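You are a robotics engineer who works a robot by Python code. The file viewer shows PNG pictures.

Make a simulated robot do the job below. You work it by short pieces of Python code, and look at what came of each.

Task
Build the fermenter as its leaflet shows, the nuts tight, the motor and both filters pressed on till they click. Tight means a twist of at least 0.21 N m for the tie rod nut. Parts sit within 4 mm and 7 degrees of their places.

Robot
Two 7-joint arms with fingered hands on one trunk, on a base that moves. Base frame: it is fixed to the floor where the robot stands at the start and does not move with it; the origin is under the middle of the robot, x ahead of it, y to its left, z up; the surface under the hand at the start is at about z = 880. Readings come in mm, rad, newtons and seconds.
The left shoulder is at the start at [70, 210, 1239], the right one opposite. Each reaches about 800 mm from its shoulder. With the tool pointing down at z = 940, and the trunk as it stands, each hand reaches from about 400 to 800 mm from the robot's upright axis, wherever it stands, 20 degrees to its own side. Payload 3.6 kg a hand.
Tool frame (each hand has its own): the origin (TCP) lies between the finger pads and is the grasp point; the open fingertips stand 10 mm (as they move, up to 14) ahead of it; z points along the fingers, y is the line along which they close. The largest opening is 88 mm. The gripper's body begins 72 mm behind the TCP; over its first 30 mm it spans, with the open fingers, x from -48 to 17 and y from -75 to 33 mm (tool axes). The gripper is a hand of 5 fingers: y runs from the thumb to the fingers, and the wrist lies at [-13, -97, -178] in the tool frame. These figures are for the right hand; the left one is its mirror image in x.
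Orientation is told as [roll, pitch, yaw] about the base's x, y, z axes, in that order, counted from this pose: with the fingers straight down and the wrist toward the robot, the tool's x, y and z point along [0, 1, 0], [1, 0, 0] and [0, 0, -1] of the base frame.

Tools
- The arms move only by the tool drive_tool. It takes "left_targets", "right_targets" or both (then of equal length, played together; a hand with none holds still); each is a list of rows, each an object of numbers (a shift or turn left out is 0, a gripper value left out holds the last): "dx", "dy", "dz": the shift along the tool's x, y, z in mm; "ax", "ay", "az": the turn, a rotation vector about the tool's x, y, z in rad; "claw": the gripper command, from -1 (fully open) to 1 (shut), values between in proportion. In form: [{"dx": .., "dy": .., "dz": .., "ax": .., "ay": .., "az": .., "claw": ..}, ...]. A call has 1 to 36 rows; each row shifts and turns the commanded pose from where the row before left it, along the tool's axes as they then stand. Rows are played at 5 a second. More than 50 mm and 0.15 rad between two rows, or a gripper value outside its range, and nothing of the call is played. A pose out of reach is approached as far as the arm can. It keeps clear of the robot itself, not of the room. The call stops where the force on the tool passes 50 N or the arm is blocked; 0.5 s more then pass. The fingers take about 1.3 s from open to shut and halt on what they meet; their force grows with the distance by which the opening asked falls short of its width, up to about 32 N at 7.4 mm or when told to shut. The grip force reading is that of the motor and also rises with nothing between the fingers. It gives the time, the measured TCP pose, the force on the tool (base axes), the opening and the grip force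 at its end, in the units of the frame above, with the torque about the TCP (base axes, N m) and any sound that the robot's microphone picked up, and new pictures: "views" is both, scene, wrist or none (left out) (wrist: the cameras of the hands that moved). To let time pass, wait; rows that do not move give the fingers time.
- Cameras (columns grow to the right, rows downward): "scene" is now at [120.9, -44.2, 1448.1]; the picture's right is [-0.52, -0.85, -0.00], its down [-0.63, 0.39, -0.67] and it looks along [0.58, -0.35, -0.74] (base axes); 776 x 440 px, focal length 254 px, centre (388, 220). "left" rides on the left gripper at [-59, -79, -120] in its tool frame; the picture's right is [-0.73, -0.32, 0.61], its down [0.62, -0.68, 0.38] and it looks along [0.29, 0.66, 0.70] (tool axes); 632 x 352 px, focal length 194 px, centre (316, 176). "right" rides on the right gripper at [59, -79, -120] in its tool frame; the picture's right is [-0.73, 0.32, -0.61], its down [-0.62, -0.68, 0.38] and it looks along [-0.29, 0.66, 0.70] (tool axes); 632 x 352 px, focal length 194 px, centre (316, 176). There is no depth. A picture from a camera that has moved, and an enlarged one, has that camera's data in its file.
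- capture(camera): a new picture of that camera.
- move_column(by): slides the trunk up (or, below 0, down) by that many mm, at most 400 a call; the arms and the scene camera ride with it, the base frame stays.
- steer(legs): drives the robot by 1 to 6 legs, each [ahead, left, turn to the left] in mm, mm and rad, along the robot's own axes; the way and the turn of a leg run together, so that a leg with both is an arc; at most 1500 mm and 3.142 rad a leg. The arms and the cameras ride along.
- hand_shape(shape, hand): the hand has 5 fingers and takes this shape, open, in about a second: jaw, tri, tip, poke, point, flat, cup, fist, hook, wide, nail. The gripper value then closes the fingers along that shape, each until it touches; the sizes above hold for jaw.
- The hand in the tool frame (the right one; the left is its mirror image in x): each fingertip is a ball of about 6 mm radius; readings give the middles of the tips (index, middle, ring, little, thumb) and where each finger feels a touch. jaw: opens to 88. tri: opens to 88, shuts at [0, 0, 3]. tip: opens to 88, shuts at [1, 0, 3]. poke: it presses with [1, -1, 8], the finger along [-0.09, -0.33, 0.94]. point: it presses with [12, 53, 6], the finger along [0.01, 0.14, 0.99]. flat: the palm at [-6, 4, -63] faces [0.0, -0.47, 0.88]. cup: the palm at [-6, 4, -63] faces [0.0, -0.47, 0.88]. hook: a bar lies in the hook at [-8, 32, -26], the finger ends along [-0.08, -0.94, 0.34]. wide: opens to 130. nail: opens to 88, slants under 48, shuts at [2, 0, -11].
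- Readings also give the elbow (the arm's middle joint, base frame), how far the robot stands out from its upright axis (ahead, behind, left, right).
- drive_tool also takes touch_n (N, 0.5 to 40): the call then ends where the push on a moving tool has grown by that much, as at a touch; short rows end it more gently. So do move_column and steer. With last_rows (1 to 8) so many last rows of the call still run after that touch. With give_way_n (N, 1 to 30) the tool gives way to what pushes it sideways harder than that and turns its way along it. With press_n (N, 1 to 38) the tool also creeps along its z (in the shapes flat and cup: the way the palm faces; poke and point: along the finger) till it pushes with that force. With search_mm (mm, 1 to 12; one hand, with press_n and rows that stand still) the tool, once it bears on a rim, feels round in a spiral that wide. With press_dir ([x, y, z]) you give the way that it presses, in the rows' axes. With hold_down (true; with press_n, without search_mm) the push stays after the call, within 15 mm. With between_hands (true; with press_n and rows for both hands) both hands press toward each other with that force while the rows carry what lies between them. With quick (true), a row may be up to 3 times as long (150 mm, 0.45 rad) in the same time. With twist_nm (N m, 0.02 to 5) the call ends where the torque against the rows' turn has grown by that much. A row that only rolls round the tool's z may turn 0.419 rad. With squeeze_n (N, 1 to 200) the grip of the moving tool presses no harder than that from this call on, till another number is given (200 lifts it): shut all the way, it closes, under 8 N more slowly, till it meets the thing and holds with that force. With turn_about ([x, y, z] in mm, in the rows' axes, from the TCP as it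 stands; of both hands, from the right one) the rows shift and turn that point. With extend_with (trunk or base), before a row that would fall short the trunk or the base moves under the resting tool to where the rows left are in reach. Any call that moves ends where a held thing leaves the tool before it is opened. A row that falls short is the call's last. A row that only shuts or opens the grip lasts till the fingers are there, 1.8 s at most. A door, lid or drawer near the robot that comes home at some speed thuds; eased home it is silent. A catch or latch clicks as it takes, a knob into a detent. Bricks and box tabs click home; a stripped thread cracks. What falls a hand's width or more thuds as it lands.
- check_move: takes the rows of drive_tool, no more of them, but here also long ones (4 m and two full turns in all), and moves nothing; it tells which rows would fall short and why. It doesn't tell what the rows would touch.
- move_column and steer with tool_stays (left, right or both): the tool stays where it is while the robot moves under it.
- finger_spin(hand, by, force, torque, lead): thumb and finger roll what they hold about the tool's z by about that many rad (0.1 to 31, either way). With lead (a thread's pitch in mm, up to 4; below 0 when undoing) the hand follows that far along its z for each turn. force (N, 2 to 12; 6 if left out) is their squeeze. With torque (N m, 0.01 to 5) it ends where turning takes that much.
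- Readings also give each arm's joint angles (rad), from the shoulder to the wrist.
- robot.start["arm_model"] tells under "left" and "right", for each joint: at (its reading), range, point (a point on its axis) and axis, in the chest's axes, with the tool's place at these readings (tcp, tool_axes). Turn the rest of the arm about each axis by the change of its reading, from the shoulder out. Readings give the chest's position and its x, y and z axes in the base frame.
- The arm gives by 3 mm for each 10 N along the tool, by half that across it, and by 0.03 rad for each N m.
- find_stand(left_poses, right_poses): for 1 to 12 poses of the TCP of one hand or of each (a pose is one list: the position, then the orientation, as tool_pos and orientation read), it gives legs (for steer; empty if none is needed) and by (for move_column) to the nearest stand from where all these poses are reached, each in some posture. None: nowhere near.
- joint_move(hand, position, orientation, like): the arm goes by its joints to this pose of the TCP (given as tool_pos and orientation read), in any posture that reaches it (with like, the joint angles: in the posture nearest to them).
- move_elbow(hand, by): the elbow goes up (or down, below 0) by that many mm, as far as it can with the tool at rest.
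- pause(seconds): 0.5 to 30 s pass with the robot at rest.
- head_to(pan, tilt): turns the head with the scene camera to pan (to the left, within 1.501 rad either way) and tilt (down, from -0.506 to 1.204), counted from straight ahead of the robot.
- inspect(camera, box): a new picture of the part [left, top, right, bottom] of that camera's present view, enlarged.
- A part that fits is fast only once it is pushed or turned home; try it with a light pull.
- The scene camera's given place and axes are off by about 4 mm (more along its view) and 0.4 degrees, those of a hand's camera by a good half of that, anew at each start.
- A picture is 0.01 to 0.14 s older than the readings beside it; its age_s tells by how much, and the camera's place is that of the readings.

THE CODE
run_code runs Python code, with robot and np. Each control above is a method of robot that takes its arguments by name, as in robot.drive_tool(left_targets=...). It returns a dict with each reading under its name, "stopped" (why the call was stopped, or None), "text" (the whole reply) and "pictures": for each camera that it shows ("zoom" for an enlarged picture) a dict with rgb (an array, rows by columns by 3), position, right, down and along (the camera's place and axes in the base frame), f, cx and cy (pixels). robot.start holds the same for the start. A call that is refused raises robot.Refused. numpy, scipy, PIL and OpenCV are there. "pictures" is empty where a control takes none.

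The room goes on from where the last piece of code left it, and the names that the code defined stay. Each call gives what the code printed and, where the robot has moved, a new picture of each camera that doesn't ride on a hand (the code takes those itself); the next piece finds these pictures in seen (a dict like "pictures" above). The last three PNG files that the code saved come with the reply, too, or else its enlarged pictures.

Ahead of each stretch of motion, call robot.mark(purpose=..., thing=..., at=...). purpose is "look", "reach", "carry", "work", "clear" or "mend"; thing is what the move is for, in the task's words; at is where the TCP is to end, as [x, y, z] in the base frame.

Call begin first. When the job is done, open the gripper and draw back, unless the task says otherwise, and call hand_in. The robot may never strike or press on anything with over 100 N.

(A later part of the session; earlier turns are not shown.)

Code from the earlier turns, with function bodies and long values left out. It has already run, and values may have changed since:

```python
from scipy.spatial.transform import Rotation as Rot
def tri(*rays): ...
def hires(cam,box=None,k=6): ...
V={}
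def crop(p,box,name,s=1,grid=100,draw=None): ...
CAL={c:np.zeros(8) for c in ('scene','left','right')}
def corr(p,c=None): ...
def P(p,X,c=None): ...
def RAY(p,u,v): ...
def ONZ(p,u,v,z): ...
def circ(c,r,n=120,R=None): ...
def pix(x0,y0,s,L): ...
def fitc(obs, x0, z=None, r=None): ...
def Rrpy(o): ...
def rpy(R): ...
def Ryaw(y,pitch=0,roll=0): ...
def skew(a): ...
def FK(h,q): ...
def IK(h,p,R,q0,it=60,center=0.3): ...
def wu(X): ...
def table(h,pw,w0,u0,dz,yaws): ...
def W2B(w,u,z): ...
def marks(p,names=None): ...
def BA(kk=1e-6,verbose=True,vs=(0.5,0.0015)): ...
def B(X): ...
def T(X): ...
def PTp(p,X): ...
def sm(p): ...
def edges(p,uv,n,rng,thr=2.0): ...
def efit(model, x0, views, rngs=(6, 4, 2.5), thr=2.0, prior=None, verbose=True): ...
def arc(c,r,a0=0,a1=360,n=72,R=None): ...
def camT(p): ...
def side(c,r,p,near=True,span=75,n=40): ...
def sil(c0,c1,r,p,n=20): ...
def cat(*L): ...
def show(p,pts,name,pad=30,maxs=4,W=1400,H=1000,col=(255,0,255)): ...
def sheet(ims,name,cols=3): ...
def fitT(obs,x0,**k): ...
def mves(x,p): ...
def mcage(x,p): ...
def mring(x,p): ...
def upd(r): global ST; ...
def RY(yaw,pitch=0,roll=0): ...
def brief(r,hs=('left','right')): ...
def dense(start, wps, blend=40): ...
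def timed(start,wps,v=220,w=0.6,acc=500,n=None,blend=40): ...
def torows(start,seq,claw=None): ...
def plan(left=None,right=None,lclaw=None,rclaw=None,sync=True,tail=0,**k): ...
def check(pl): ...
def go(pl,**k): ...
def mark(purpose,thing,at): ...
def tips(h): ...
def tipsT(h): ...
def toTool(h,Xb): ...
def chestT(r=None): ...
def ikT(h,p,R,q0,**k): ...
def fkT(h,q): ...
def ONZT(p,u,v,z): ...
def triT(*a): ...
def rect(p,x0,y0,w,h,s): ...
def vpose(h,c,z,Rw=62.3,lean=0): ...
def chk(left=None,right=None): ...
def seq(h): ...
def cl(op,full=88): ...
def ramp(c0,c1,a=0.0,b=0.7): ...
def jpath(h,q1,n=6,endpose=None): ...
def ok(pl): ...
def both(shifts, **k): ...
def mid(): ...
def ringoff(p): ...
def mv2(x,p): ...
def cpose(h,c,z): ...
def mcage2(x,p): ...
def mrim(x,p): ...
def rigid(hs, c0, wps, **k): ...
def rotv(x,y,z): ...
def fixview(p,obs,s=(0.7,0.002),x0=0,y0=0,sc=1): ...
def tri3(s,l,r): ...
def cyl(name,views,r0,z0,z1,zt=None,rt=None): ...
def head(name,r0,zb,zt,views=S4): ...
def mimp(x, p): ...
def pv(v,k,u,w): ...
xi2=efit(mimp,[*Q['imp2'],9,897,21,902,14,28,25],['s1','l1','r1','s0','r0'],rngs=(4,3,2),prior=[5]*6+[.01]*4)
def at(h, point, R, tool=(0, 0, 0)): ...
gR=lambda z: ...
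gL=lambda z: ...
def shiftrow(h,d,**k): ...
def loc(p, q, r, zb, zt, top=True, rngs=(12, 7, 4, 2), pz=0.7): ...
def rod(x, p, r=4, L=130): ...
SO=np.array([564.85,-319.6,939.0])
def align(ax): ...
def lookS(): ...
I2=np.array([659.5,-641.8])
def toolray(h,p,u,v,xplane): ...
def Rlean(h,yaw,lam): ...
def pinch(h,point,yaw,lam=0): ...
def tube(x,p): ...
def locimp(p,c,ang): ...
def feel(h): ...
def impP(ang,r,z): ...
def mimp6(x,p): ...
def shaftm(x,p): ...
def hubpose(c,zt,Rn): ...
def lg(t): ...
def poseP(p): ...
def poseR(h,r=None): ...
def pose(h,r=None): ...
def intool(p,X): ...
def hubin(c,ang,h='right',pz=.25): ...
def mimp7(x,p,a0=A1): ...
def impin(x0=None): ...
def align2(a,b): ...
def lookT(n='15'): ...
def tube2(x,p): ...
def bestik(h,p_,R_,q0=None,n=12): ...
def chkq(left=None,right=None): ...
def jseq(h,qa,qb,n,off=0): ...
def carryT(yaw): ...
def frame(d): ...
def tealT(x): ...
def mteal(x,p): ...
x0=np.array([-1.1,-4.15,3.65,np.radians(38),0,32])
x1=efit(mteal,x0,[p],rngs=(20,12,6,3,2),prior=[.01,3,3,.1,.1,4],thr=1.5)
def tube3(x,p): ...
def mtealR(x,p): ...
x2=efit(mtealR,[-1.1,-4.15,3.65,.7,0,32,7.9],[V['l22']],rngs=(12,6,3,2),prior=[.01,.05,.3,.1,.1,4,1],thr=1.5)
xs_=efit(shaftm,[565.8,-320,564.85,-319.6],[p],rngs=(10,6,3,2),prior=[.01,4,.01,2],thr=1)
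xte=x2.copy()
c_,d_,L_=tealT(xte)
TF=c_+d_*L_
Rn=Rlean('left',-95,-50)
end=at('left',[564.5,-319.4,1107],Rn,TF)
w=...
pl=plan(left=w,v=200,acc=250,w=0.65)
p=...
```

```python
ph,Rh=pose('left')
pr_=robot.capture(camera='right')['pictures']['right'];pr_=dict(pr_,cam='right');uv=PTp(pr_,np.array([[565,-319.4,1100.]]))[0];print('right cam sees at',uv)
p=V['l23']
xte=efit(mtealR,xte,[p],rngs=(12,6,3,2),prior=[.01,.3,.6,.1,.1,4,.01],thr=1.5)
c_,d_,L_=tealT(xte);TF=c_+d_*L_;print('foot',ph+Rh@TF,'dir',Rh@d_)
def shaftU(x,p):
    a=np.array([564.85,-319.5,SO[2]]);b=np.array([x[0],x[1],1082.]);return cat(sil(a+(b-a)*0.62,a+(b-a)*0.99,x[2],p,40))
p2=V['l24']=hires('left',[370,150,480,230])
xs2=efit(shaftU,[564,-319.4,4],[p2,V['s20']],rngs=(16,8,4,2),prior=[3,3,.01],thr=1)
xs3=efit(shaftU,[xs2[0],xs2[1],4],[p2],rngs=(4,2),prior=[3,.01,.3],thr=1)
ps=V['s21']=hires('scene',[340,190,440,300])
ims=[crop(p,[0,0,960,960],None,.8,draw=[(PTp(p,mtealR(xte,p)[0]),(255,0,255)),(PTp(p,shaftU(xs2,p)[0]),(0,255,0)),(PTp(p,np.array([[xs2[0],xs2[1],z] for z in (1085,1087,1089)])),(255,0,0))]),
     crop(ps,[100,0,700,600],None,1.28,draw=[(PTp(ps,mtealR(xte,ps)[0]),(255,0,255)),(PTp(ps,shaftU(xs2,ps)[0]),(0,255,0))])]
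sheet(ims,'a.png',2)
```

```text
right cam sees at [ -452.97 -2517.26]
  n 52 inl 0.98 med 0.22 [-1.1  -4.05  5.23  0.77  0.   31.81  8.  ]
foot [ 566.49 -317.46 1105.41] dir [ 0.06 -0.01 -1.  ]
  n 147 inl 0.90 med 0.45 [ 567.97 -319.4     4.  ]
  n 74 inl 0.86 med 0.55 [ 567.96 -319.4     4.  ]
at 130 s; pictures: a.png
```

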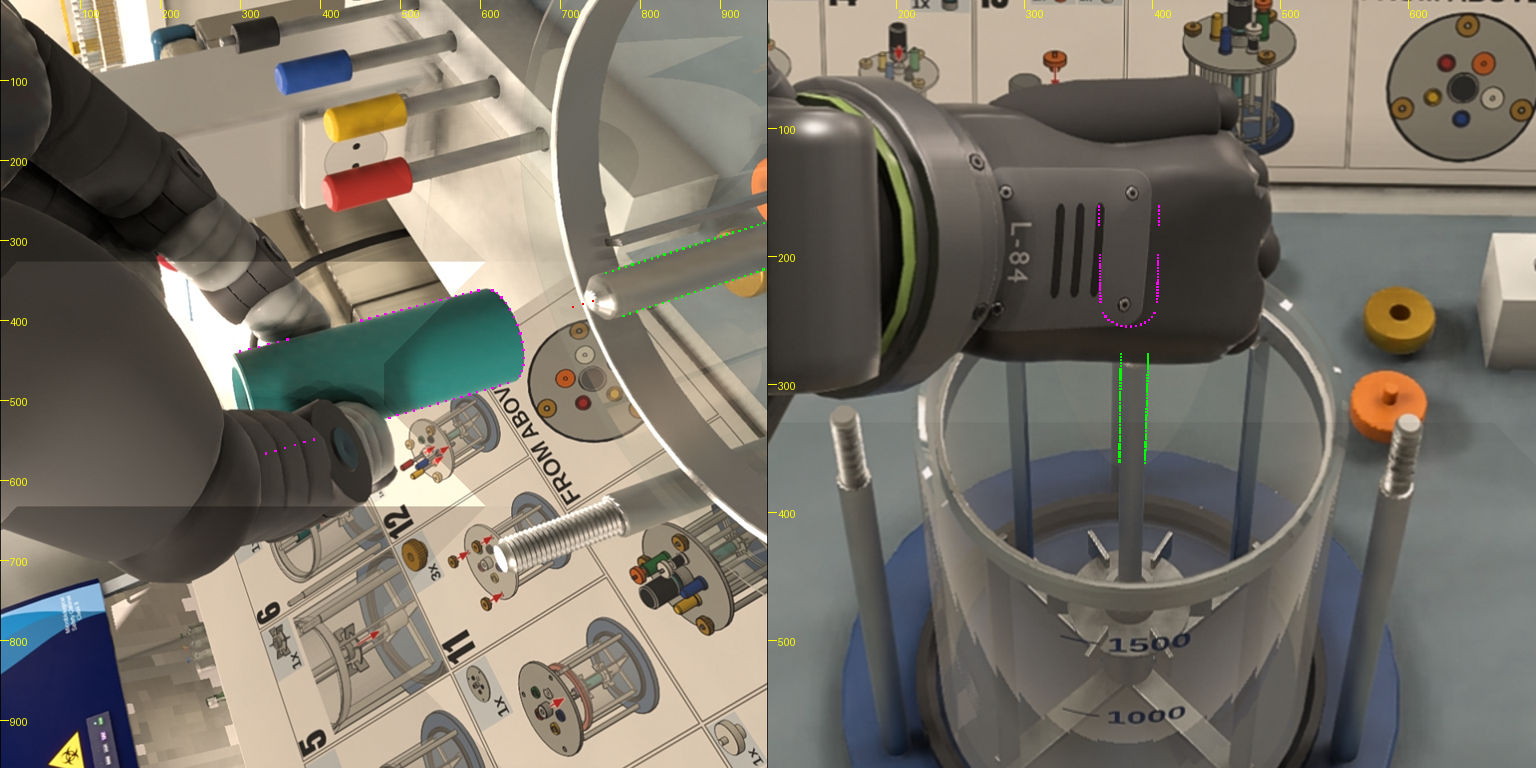

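```python
STOP=np.array([567.8,-319.3,1085.]);SAX=(STOP-SO)/np.linalg.norm(STOP-SO)
Rn=align2(-Rh@d_,np.array([0.01,0,1.]))@Rh
w=[at('left',STOP+[0,0,8],Rn,TF)+(4,),at('left',STOP-SAX*30,Rn,TF)]
pl=plan(left=w,v=30,acc=100);print(len(pl['left_targets']))
mark('carry','teal spacer',w[-1][0]);r=go(pl,touch_n=1.5);feel('left')
ph,Rh=pose('left');print('foot',ph+Rh@TF)
p=V['l25']=hires('left',[260,140,420,300],k=4)
crop(p,[0,0,640,640],'a.png',1.4,draw=[(PTp(p,mtealR(xte,p)[0]),(255,0,255))])
```

```text
10
t 132.2 stopped: None
  left [ 563.98 -324.83 1089.49] [ 45.63   0.44 -95.21] F [ 0.85 -0.07 -0.4 ] M [-0.06 -0.02  0.  ] w 7.4 gf 3.2 q [ 1.29  0.7  -1.59  2.18  0.56 -0.78 -0.14]
  > left_touch: [[-0.7, 3.7, 3.9], -, -, -, [-2.2, -10.1, 2.8]]
  > left joints allow a turn about the tool's z of: [2.967, -2.269]
  tips [[-0.2, 8.4, 3.6], [-2.2, -15.0, 2.7]]
foot [ 567.02 -320.89 1053.28]
at 132 s; pictures: scene, a.png
```

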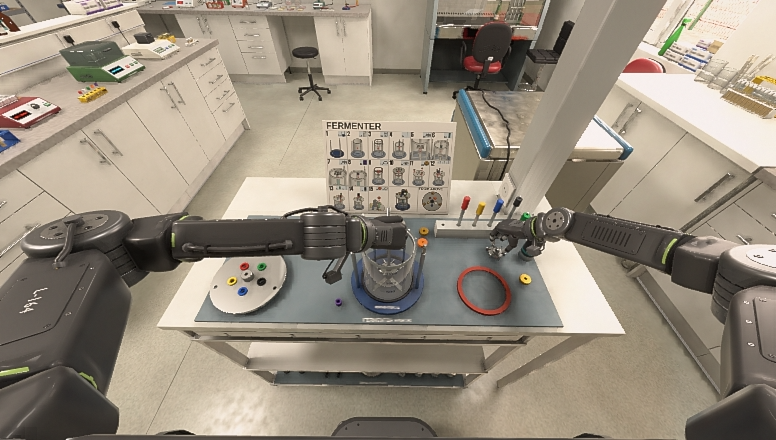

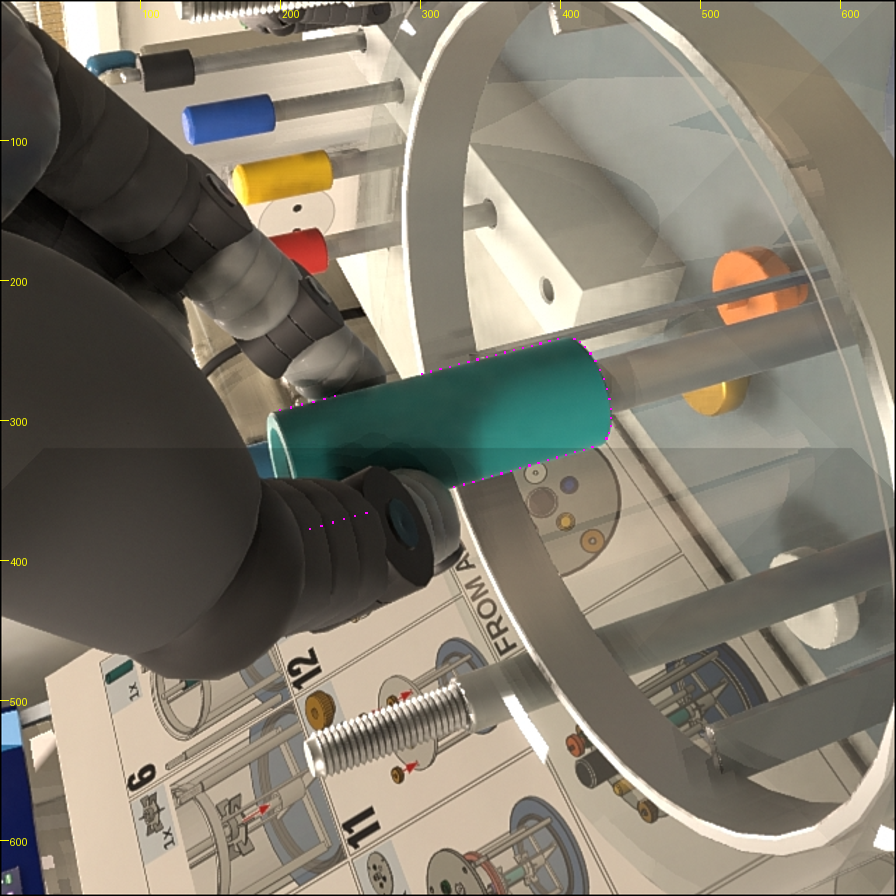

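```python
pl=plan(left=[(ph-SAX*22+[0,0.8,0],None)],v=30,acc=150)
pl['left_targets']+= [dict(claw=cl(28)),dict(claw=cl(28))]
r=go(pl,touch_n=2.5);feel('left')
p=V['l26']=hires('left',[260,100,560,300],k=3)
crop(p,[0,0,900,600],'a.png',1.4)
```

```text
t 135.2 stopped: None
  left [ 564.01 -323.78 1068.25] [ 45.65   0.43 -95.2 ] F [ 0.23 -0.45  0.1 ] M [-0.02  0.    0.  ] w 31.5 gf 0.0 q [ 1.23  0.69 -1.6   2.15  0.5  -0.75 -0.14]
  > left_mean force: [-0.11, 0.08, 0.2]
  > right_mean force: [0.42, -0.17, 0.21]
  > left joints allow a turn about the tool's z of: [2.967, -2.269]
  tips [[0.0, 19.8, 3.0], [0.2, -20.6, 1.6]]
at 135 s; pictures: scene, a.png
```

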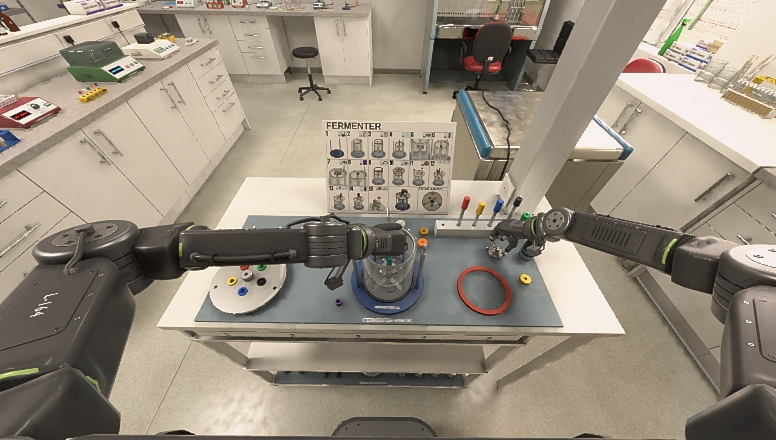

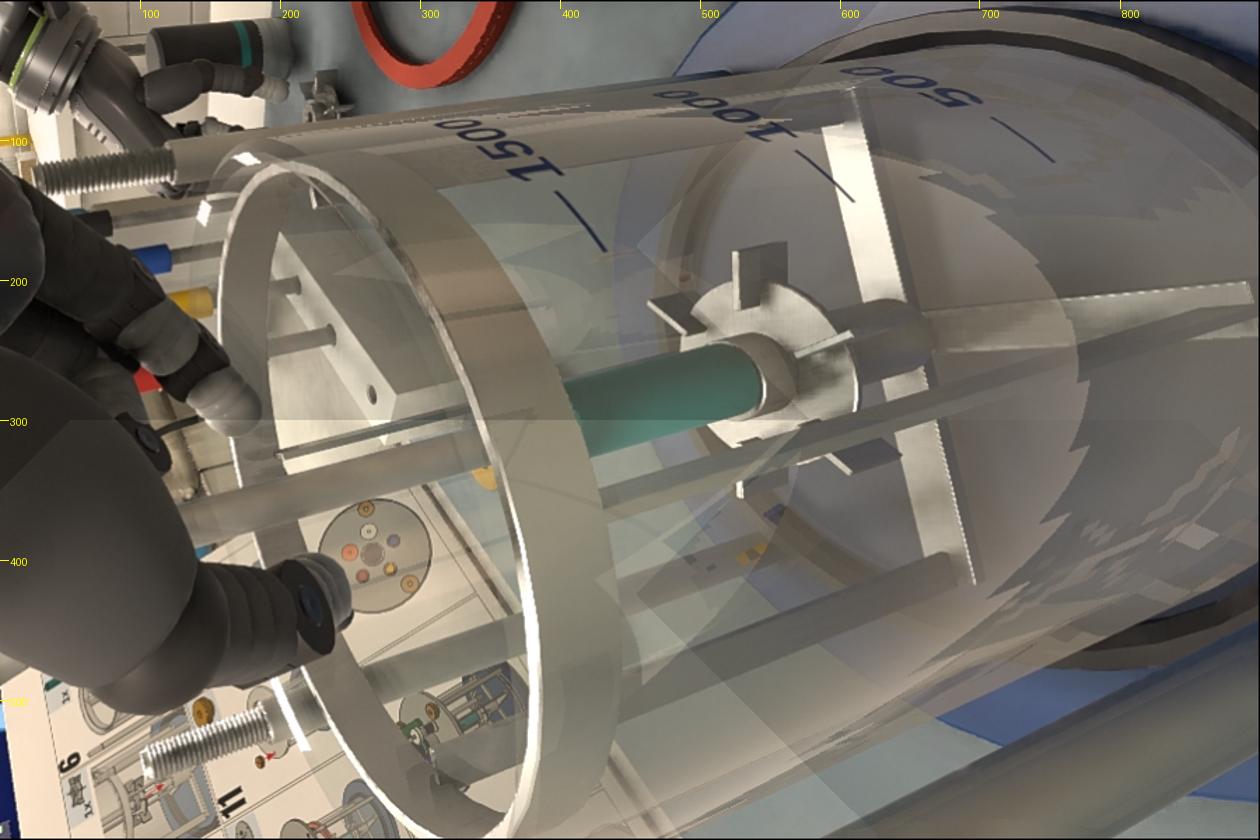

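```python
print(xi2,I2)
p=V['l27']=hires('left',[280,150,420,260])
def shaftV(x,p):
    a=np.array([564.85,-319.5,SO[2]]);b=np.array([x[0],x[1],1082.]);return cat(sil(a+(b-a)*0.58,a+(b-a)*0.93,x[2],p,40))
ps=V['s22']=hires('scene',[340,200,440,300])
def shaftW(x,p):
    a=np.array([564.85,-319.5,SO[2]]);b=np.array([x[0],x[1],1082.]);return cat(sil(a+(b-a)*0.58,a+(b-a)*0.93,4,p,40))
xs2=efit(shaftV,[567.8,-319.4,4],[p],rngs=(24,16,8,4,2),prior=[3,3,.01],thr=1)
pr_=V['r20']=hires('right',[240,160,370,290])
def m(x,p): return mimp([I2[0]+x[0],I2[1]+x[1],906.5+x[2],8.85,897.4+x[2],20.95,0,0,0,7.5+x[3]],p)
d2=efit(m,[0,0,0,0],[pr_],rngs=(14,10,6,3,2),prior=[3,3,.02,3],thr=1)
d3=efit(m,[0,0,0,0],[pr_],rngs=(14,10,6,3,2),prior=[3,3,2,3],thr=1)
print(pose('right')[0])
sheet([crop(p,[0,0,840,660],None,.9,draw=[(PTp(p,shaftV(xs2,p)[0]),(0,255,0))]),crop(pr_,[0,0,780,780],None,.9,draw=[(PTp(pr_,m(d2,pr_)[0]),(255,0,255)),(PTp(pr_,tipsT('right')),(0,255,0))])],'a.png',2)
```

```text
[ 659.41 -641.82  906.63    8.71  897.56   20.9   902.     14.     28.     25.  ] [ 659.5 -641.8]
  n 77 inl 0.96 med 0.27 [ 566.2  -319.74    4.  ]
  n 50 inl 0.88 med 0.49 [-0.93  0.47  0.    0.23]
  n 55 inl 0.87 med 0.25 [-1.77  0.29  1.36 -0.04]
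[ 658.97 -642.14  926.73]
at 135 s; pictures: a.png
```

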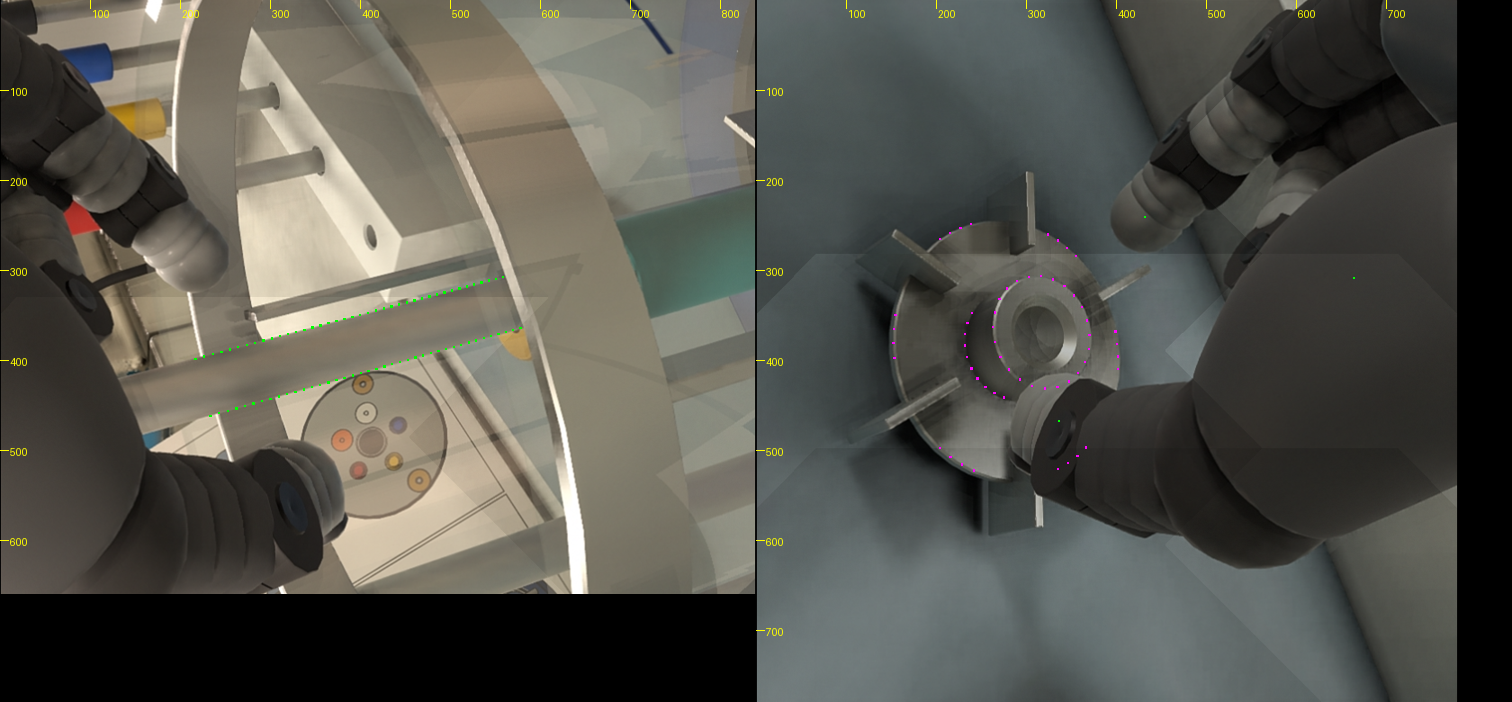

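```python
PU=np.array([494.5,-191.5]);I2c=np.array([658.2,-641.4])
for yaw in (-30,-45,-60):
    for P_ in ([*PU,899],[*PU,1130],[566,-320,1100]):
        b=bestik('left',np.array(P_),RY(yaw),n=2);print(yaw,P_,None if b is None else (round(b[0],2),b[1].round(2).tolist()))
ph,Rh=pose('left')
wl=[(ph+[0,0,40],Rh,15),(np.array([535,-265,1150]),Rlean('left',-70,-20),40),(np.array([PU[0]-4,PU[1]+8,1120]),RY(-45),50),(np.array([*PU,980]),RY(-45),20),(np.array([*PU,921]),RY(-45))]
pl=plan(left=wl,right=[(np.r_[I2c,909.0],RY(37.5))],sync=False,lclaw=ramp(cl(28),cl(27),.3,.7),v=230,acc=350,w=0.65)
print(len(pl['left_targets']),ok(pl))
```

```text
-30 [np.float64(494.5), np.float64(-191.5), 899] (np.float64(0.44), [0.82, 0.91, -1.57, 2.08, 0.31, -0.87, 1.0])
-30 [np.float64(494.5), np.float64(-191.5), 1130] (np.float64(0.08), [1.72, 1.04, -1.77, 2.44, 1.02, -1.08, 1.03])
-30 [566, -320, 1100] (np.float64(0.4), [1.72, 0.49, -1.86, 2.02, 0.97, -1.01, 1.23])
-45 [np.float64(494.5), np.float64(-191.5), 899] (np.float64(0.49), [0.84, 0.94, -1.55, 2.02, 0.55, -0.69, 0.61])
-45 [np.float64(494.5), np.float64(-191.5), 1130] (np.float64(0.14), [1.58, 1.09, -1.61, 2.38, 1.2, -0.99, 0.6])
-45 [566, -320, 1100] (np.float64(0.47), [1.59, 0.56, -1.72, 1.98, 1.08, -0.94, 0.8])
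-60 [np.float64(494.5), np.float64(-191.5), 899] (np.float64(0.56), [0.89, 0.94, -1.56, 1.95, 0.91, -0.59, 0.1])
-60 [np.float64(494.5), np.float64(-191.5), 1130] (np.float64(0.22), [1.51, 1.1, -1.54, 2.29, 1.43, -0.94, 0.17])
-60 [566, -320, 1100] (np.float64(0.53), [1.52, 0.59, -1.63, 1.91, 1.29, -0.89, 0.35])
18 True
at 135 s; pictures: scene
```

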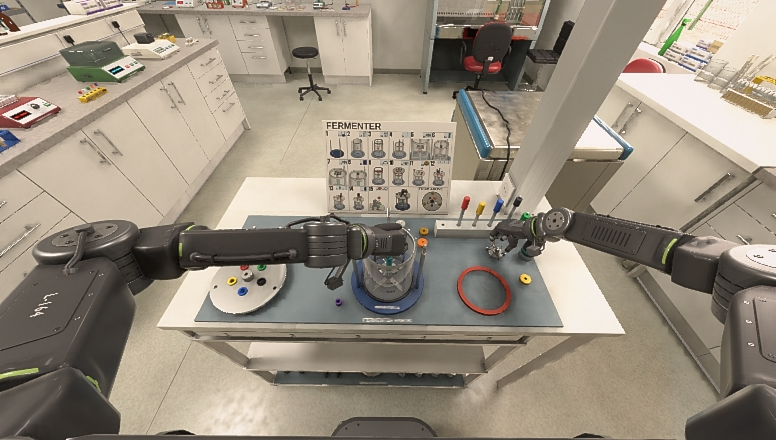

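```python
def caps(a,b,r,n=6): return [np.r_[np.array(a)+(np.array(b)-np.array(a))*t,r] for t in np.linspace(0,1,n)]
def handsph(h,op=25):
    o=op/2+6;S=[]
    S+=caps([0,o,2],[3,o+8,-20],7)+caps([3,o+8,-20],[6,o+12,-45],9)+caps([6,o+12,-45],[7,22,-75],11)
    S+=caps([0,-o,2],[2,-o-10,-20],8)+caps([2,-o-10,-20],[3,-o-22,-50],12)+caps([3,-o-22,-50],[0,-50,-85],17)
    for x in (-10,-24,-38):
        S+=caps([x,-3,-42],[x,16,-34+(x+10)*.35],10,3)+caps([x,16,-34+(x+10)*.35],[x,20,-75],11,4)
    for x in (-33,-15,2): S+=caps([x,18,-87],[x,-60,-87],15,7)
    S+=caps([-13,-35,-112],[-13,-97,-178],36,5)+[np.array([59,-79,-120,20.])]+caps([59,-79,-120],[10,-80,-155],12,4)
    S=np.array(S)
    if h=='left': S[:,0]*=-1
    return S
OBST={'rodA':(535.8,-239.3,5,886,1094),'rodB':(647.2,-317.2,5,886,1094),'rodC':(536.05,-395.4,5,886,1094),'vessel':(564.5,-317.7,64.5,886,1062),'base':(564.3,-317.4,102,886,901),
 'lid':(553.9,58.25,98,886,914),'boss':(553.9,58.25,15,886,929),'motor':(654.4,-734.6,21,886,977),'red':(734.8,-535.7,9,886,1047),'yellow':(734.9,-583.8,9,886,1027),'blue':(735.1,-632,9,886,1037),'black':(735.3,-680.2,9,886,1056),'green':(735.4,-728.3,11,886,989)}
def cyld(Pn,o):
    dr=np.hypot(Pn[:,0]-o[0],Pn[:,1]-o[1])-o[2];dz=np.maximum(Pn[:,2]-o[4],o[3]-Pn[:,2])
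    return np.where((dr<0)&(dz<0),np.maximum(dr,dz),np.hypot(np.maximum(dr,0),np.maximum(dz,0)))
def rowposes(h,rows,sub=3):
    p_,R_=pose(h);out=[(p_,R_)]
    for w in rows:
        d=np.array([w.get(k,0) for k in ('dx','dy','dz')]);a=np.array([w.get(k,0) for k in ('ax','ay','az')])
        for t in np.linspace(0,1,sub+1)[1:]: out.append((p_+R_@d*t,R_@Rot.from_rotvec(a*t).as_matrix()))
        p_,R_=out[-1]
    return out
def clear(h,seq,op=25,lim=30,skip=(),extra=None,obst=None):
    if isinstance(seq,dict): seq=rowposes(h,seq[h+'_targets'])
    S=handsph(h,op)
    if extra is not None: S=np.vstack([S,extra])
    res={}
    for i,w in enumerate(seq):
        Pn=w[0]+S[:,:3]@w[1].T
        for k,o in (obst or OBST).items():
            if k in skip: continue
            d=cyld(Pn,o)-S[:,3];j=d.argmin()
            if k not in res or d[j]<res[k][0]: res[k]=(round(float(d[j]),1),i,S[j,:3].round(0).tolist())
    print(h,'clear',{k:v for k,v in res.items() if v[0]<lim},'of',len(seq))
wl=[(ph+[0,0,40],Rh,15),(np.array([535,-265,1150]),Rlean('left',-78,-20),40),(np.array([PU[0]-4,PU[1]+8,1130]),RY(-60),40),(np.array([*PU,980]),RY(-60),20),(np.array([*PU,921]),RY(-60))]
pl=plan(left=wl,right=[(np.r_[I2c,909.0],RY(37.5))],sync=False,lclaw=ramp(cl(28),cl(27),.3,.7),v=230,acc=350,w=0.65)
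clear('left',pl,28);clear('right',pl,24)
if ok(pl):
    mark('reach','impeller 2',np.r_[I2c,909.0]);r=go(pl)
    pr_=V['r21']=hires('right',[240,160,370,290])
    d2=efit(m,[-1.3,.4,.7,0],[pr_],rngs=(10,6,3,2),prior=[3,3,.02,3],thr=1);print('hub top in tool',intool(pr_,np.r_[I2,907.2]+d2[:3]-[0,0,.7]))
    p=V['l28']=hires('left',[270,170,380,280])
    dl,ml=loc(p,PU,8,887,902.3)
    sheet([crop(p,[0,0,660,660],None,1.1,draw=[(PTp(p,ml(dl,p)[0]),(255,0,255)),(PTp(p,tipsT('left')),(0,255,0))]),crop(pr_,[0,0,780,780],None,.93,draw=[(PTp(pr_,m(d2,pr_)[0]),(255,0,255)),(PTp(pr_,tipsT('right')),(0,255,0))])],'a.png',2)
```

```text
left clear {'rodA': (18.7, 0, [-3.0, -42.0, -50.0]), 'rodC': (28.3, 0, [-6.0, 32.0, -45.0]), 'vessel': (-3.0, 0, [-0.0, -20.0, 2.0]), 'base': (21.4, 51, [-0.0, 20.0, 2.0])} of 52
right clear {'motor': (10.9, 9, [-33.0, -60.0, -87.0]), 'blue': (25.1, 8, [-33.0, 18.0, -87.0]), 'black': (22.4, 0, [-38.0, 20.0, -75.0])} of 52
t 139.9 stopped: None
  left [ 495.11 -192.49  922.35] [  0.04  -0.3  -59.89] F [-0.21  0.36 -1.  ] M [ 0.01 -0.01  0.02] w 29.9 gf 0.0 q [ 0.99  0.98 -1.63  2.01  0.92 -0.59  0.15]
  right [ 659.05 -641.71  906.86] [-0.13  0.05 37.51] F [ 0.34 -0.84  1.1 ] M [-0.01  0.01 -0.04] w 23.7 gf 3.1 q [ 1.28  0.94 -1.91  1.23  2.12 -0.4  -0.77]
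  > right_touch: [[-2.1, 17.5, 8.7], -, -, -, [-2.9, -18.6, 9.4]]
  > left joints allow a turn about the tool's z of: [3.316, -1.047]
  > right joints allow a turn about the tool's z of: [0.0, -0.873]
  n 52 inl 0.96 med 0.42 [-1.13 -0.47  0.7   0.41]
hub top in tool [-0.03 -0.88 -0.34]
  n 47 inl 0.85 med 0.34 [ 5.01 -2.06 -6.39]
at 140 s; pictures: scene, a.png
```

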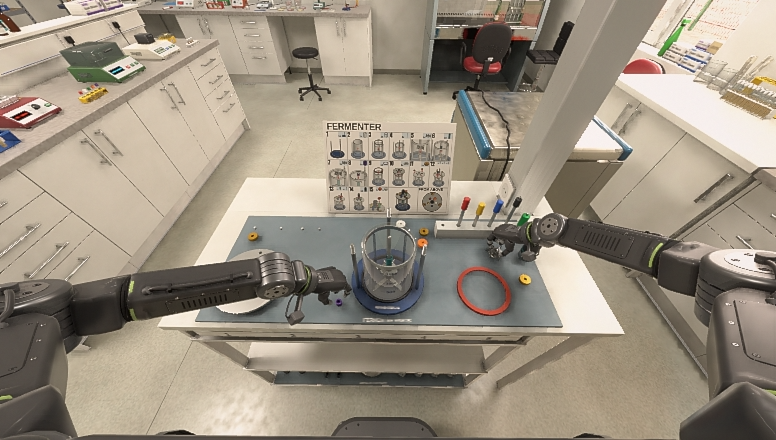

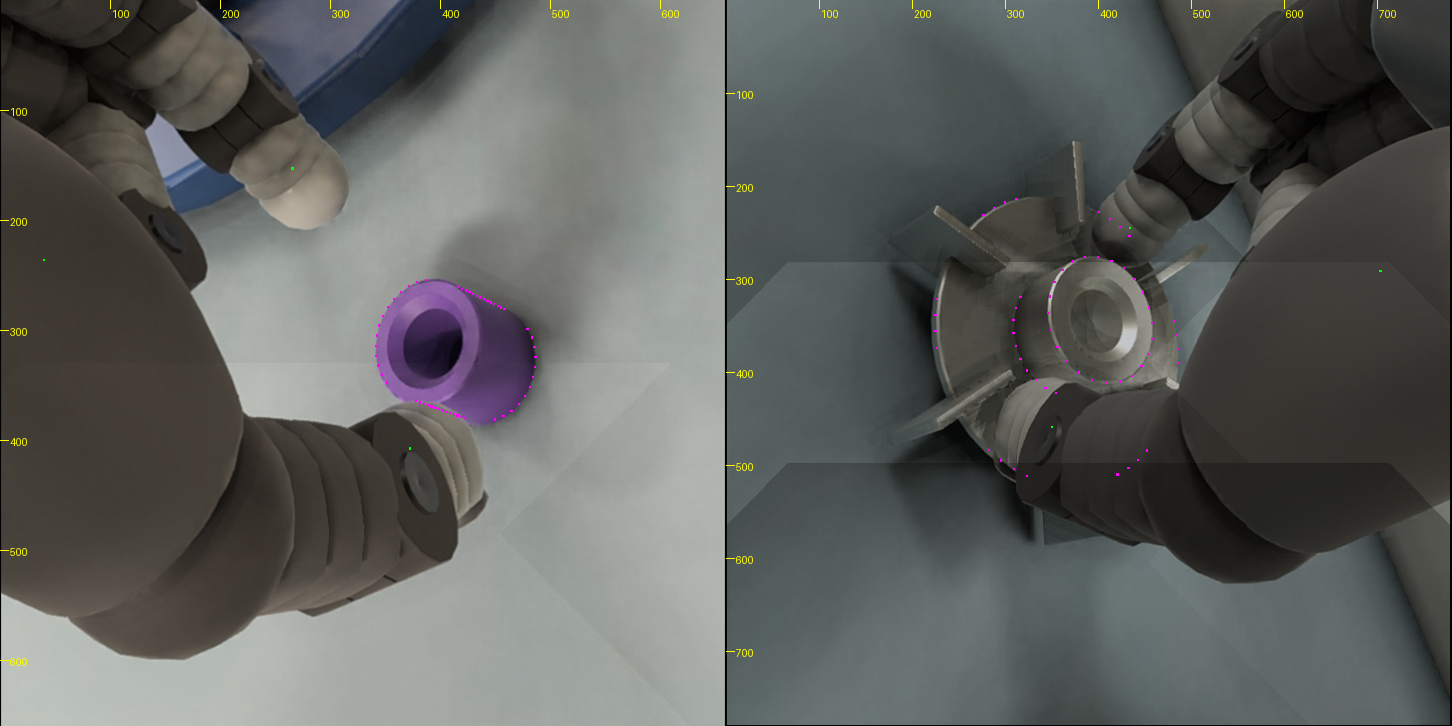

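```python
def mcyl(x,p):
    # w,u,r,bottom,top
    c=np.array(x[:2]);return cat(sil([*c,x[3]+1],[*c,x[4]-1],x[2],p,14),side(np.array([*c,x[3]]),x[2],p,True,70,14),side(np.array([*c,x[4]]),x[2],p,False,70,14))
p=V['l28'];ps=V['s23']=hires('scene',[300,270,380,330])
xp=efit(mcyl,[494.5,-191.5,7.7,888.2,902.5],[p],rngs=(14,8,4,2),prior=[4,4,.5,.01,2],thr=1)
xp2=efit(mcyl,[494.5,-191.5,7.7,888.2,902.5],[ps],rngs=(8,4,2),prior=[4,4,.5,.01,2],thr=1)
xp3=efit(mcyl,xp,[p,ps],rngs=(8,4,2),prior=[4,4,.5,3,3],thr=1)
sheet([crop(p,[200,150,600,550],None,1.8,draw=[(PTp(p,mcyl(xp,p)[0]),(255,255,0))]),crop(ps,[250,50,550,350],None,2.4,draw=[(PTp(ps,mcyl(xp2,ps)[0]),(255,255,0))])],'a.png',2)
```

```text
n 50 inl 0.84 med 0.28 [ 495.   -191.67    7.64  888.2   902.76]
  n 53 inl 0.85 med 0.27 [ 492.97 -191.09    7.56  888.2   899.21]
  n 86 inl 0.91 med 0.28 [ 493.18 -190.93    7.5   891.29  905.49]
at 140 s; pictures: a.png
```

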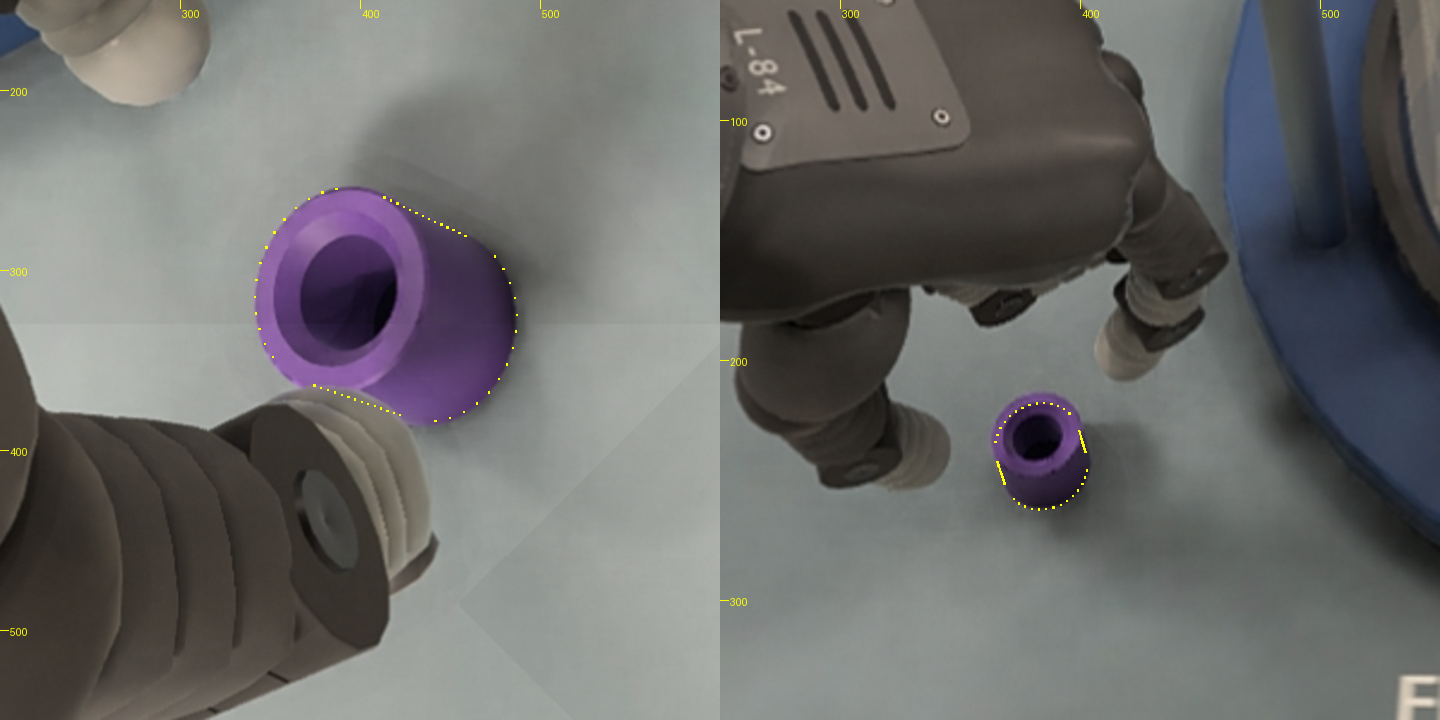

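```python
PU=np.array([494.7,-191.6])
pl=plan(left=[pinch('left',[*PU,898.3],-60,0)],v=60,acc=150)
n=len(pl['left_targets']);pl['right_targets']=[dict(dz=-1.5,claw=cl(22))]+[dict(claw=1.0)]*(n+2);pl['left_targets']+=[{}]*3
mark('reach','impeller 2',np.r_[I2c,908.4]);r=go(pl,squeeze_n=6);feel('right');feel('left')
pr_=V['r22']=hires('right',[240,160,370,290])
d2=efit(m,[-1.3,.4,.7,0],[pr_],rngs=(10,6,3,2),prior=[3,3,.02,3],thr=1);print('hub top in tool',intool(pr_,np.r_[I2,907.2]+d2[:3]-[0,0,.7]))
p=V['l29']=hires('left',[270,170,380,280])
xp=efit(mcyl,[494.7,-191.6,7.6,888.2,902.7],[p],rngs=(8,4,2),prior=[4,4,.01,.01,.01],thr=1);print('purple top in tool',intool(p,[xp[0],xp[1],902.7]))
sheet([crop(p,[0,0,660,660],None,1.1,draw=[(PTp(p,mcyl(xp,p)[0]),(255,255,0)),(PTp(p,tipsT('left')),(0,255,0))]),crop(pr_,[0,0,780,780],None,.93,draw=[(PTp(pr_,m(d2,pr_)[0]),(255,0,255)),(PTp(pr_,tipsT('right')),(0,255,0))])],'a.png',2)
```

```text
t 141.5 stopped: None
  left [ 494.39 -191.46  900.06] [ -0.11  -0.2  -59.77] F [0.47 0.55 0.2 ] M [ 0.02 -0.02  0.  ] w 29.9 gf 0.1 q [ 0.98  0.95 -1.68  1.96  0.88 -0.54  0.17]
  right [ 659.65 -641.23  909.8 ] [-0.21  0.09 37.56] F [-0.21  0.36  0.1 ] M [ 0.    0.   -0.01] w 19.5 gf 6.0 q [ 1.28  0.95 -1.91  1.24  2.12 -0.4  -0.76]
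  > left_mean force: [0.03, 0.16, -0.47]
  > right_mean force: [0.28, -0.17, 0.4]
  > right_touch: [[0.7, 9.3, 2.7], -, -, -, [0.4, -7.6, 1.8]]
  > left joints allow a turn about the tool's z of: [0.175, -1.047]
  > right joints allow a turn about the tool's z of: [0.0, -0.873]
  tips [[0.5, 13.7, 2.9], [0.3, -13.4, 1.8]]
  tips [[-0.3, 20.5, 2.7], [-0.2, -19.8, 2.2]]
  n 35 inl 0.86 med 0.43 [-0.69  0.51  0.7   0.2 ]
hub top in tool [ 0.49 -0.7   2.6 ]
  n 51 inl 0.88 med 0.45 [ 493.99 -190.94    7.6   888.2   902.7 ]
purple top in tool [-0.09 -0.64 -2.64]
at 142 s; pictures: scene, a.png
```

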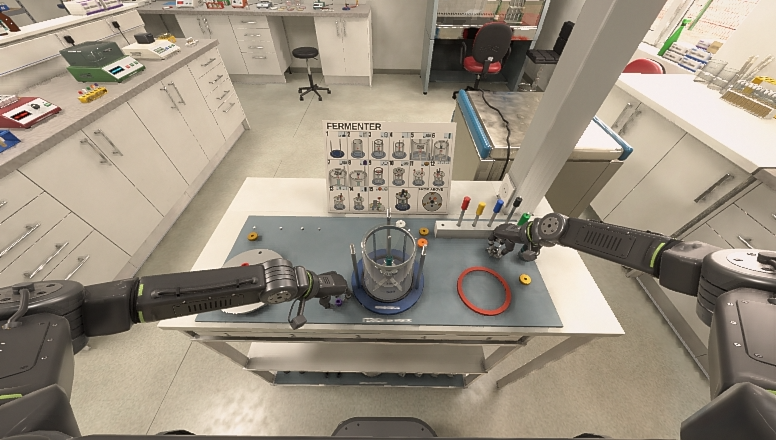

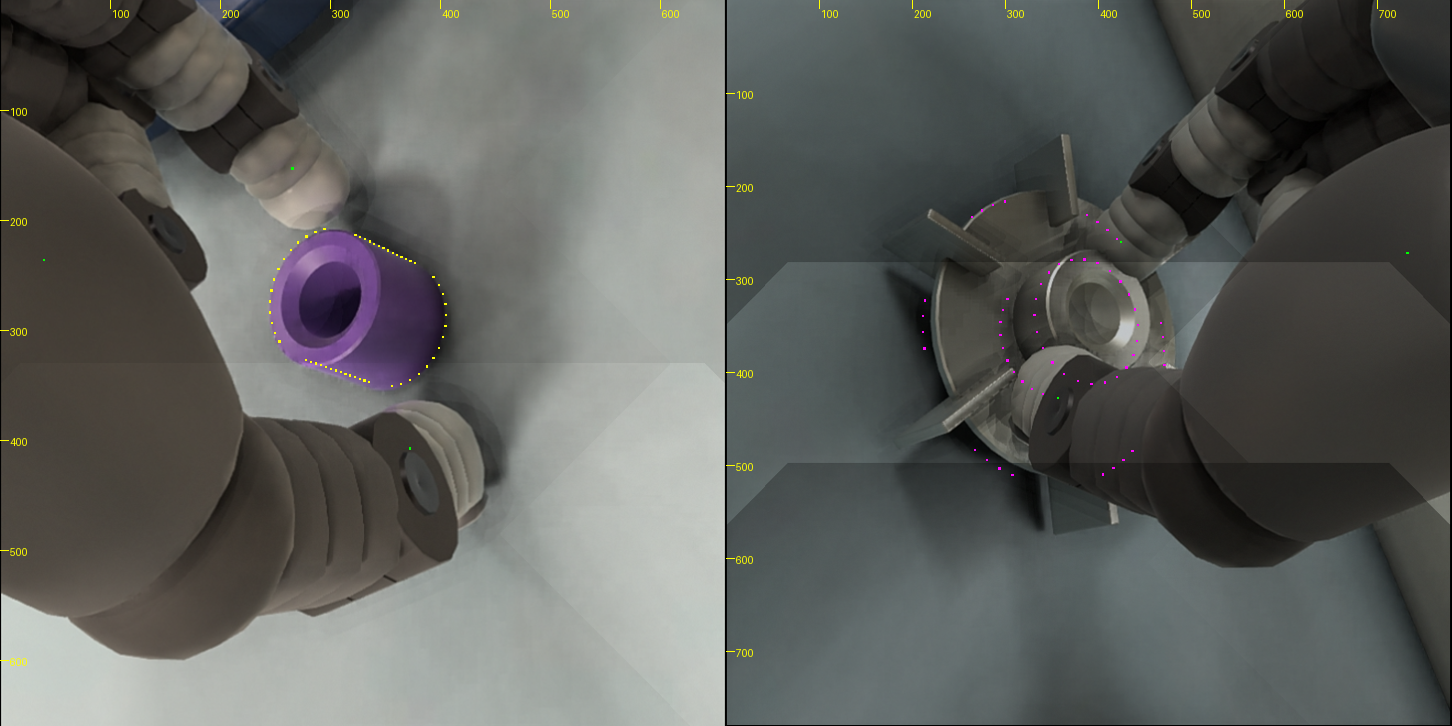

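```python
def mimpT(x,p,h='right'):
    # hub top in the tool frame, tilt about tool x and y, angle of the blades
    ph,Rh=pose(h);Ri=Rh@Rot.from_rotvec([x[3],x[4],0]).as_matrix();c=ph+Rh@x[:3];ax=Ri[:,2]
    L=[arc(c,8.85,-20,200,20,Ri),arc(c+ax*9.1,8.85,-10,60,8,Ri),arc(c,6.2,0,360,16,Ri)]
    for k in (0,1,2,3,5): L.append(arc(c+ax*9.1,20.95,60*k+17,60*k+43,5,Ri) if k in(0,) else arc(c+ax*9.1,20.95,60*k-13+30,60*k+13+30,0,Ri) if False else arc(c+ax*9.1,20.95,60*k-13+30,60*k+13+30,1,Ri))
    return cat(*L)
def mimpT(x,p,h='right'):
    ph,Rh=pose(h);Ri=Rh@Rot.from_rotvec([x[3],x[4],0]).as_matrix();c=ph+Rh@x[:3];ax=Ri[:,2]
    L=[arc(c,8.85,-30,200,24,Ri),arc(c+ax*9.1,8.85,-50,30,8,Ri)]
    for a in (-30,30,90): L.append(arc(c+ax*9.1,20.95,a-20,a+20,8,Ri))
    return cat(*L)
x0=np.array([0,.6,.5,0,0.])
xi_=efit(mimpT,x0,[pr_],rngs=(14,8,4,2),prior=[1,.5,3,.03,.03],thr=1)
crop(pr_,[150,100,600,600],'a.png',2,draw=[(PTp(pr_,mimpT(xi_,pr_)[0]),(255,0,255))])
```

```text
n 52 inl 0.94 med 0.28 [-0.39  1.43  1.73  0.02  0.03]
at 142 s; pictures: a.png
```

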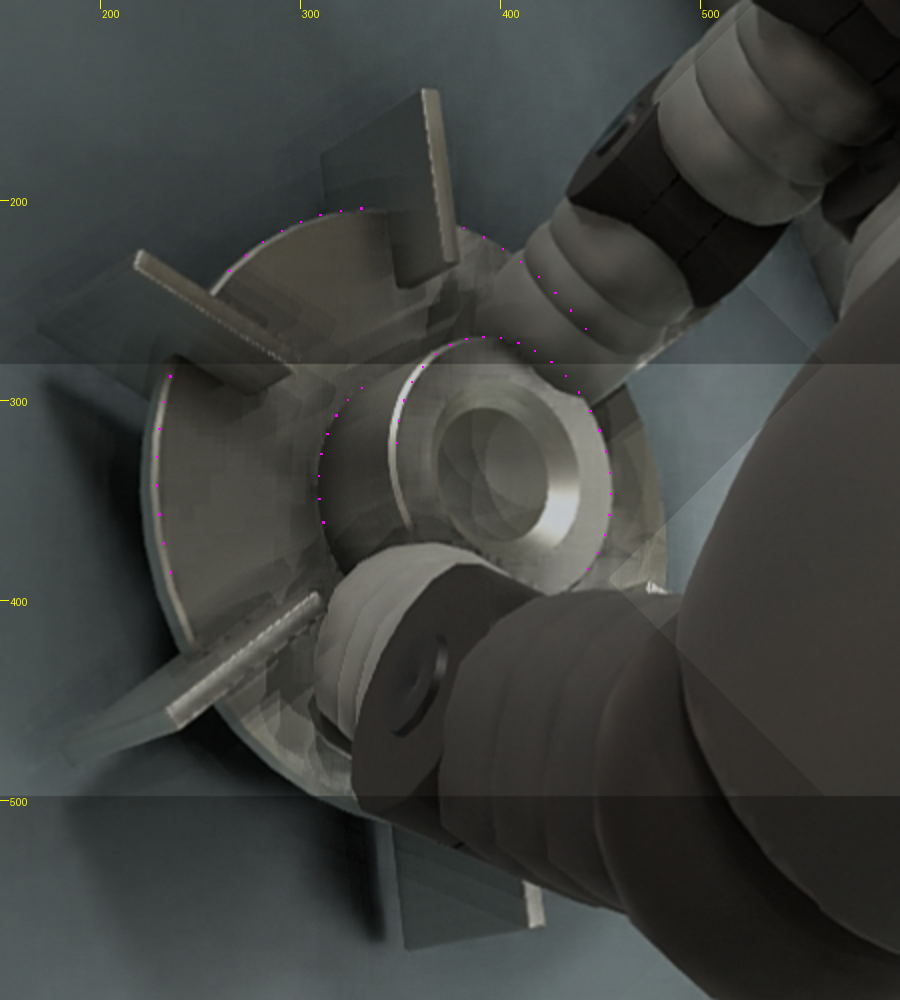

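```python
ph,Rh=pose('right')
pl=plan(right=[(ph+[0,0,22],None)],v=40,acc=100,tail=1)
pl['left_targets']=[dict(claw=1.0)]*len(pl['right_targets'])
mark('carry','impeller 2',[566,-320,1115]);r=go(pl,squeeze_n=6);feel('right');feel('left')
pr_=V['r23']=hires('right',[240,160,370,290])
xi_=efit(mimpT,xi_,[pr_],rngs=(14,8,4,2),prior=[1,.5,3,.05,.05],thr=1)
p=V['l30']=hires('left',[270,170,380,280])
sheet([crop(p,[0,0,660,660],None,1.1,draw=[(PTp(p,tipsT('left')),(0,255,0))]),crop(pr_,[150,100,600,600],None,1.45,draw=[(PTp(pr_,mimpT(xi_,pr_)[0]),(255,0,255))])],'a.png',2)
```

```text
t 143.3 stopped: None
  left [ 494.31 -191.62  900.27] [ -0.11  -0.2  -59.79] F [-0.77 -0.95  0.7 ] M [-0.    0.01 -0.01] w 10.4 gf 2.8 q [ 0.98  0.95 -1.67  1.96  0.88 -0.54  0.17]
  right [ 660.39 -639.68  930.92] [-0.1   0.06 37.47] F [-0.1  -0.76 -0.6 ] M [-0.    0.01  0.  ] w 17.8 gf 6.1 q [ 1.35  0.98 -1.94  1.3   2.06 -0.42 -0.68]
  > left_touch: [[0.9, 7.1, 2.2], -, -, -, [1.1, -7.6, 2.5]]
  > right_touch: [[-0.5, 9.4, 3.1], -, -, -, [0.2, -8.9, 1.9]]
  > left joints allow a turn about the tool's z of: [0.175, -1.047]
  > right joints allow a turn about the tool's z of: [0.0, -0.873]
  tips [[0.5, 13.7, 2.9], [0.3, -13.4, 1.8]]
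  tips [[-0.5, 9.6, 2.7], [0.5, -13.4, 1.8]]
  n 51 inl 0.92 med 0.46 [-0.72  1.48  2.36  0.01  0.03]
at 143 s; pictures: scene, a.png
```

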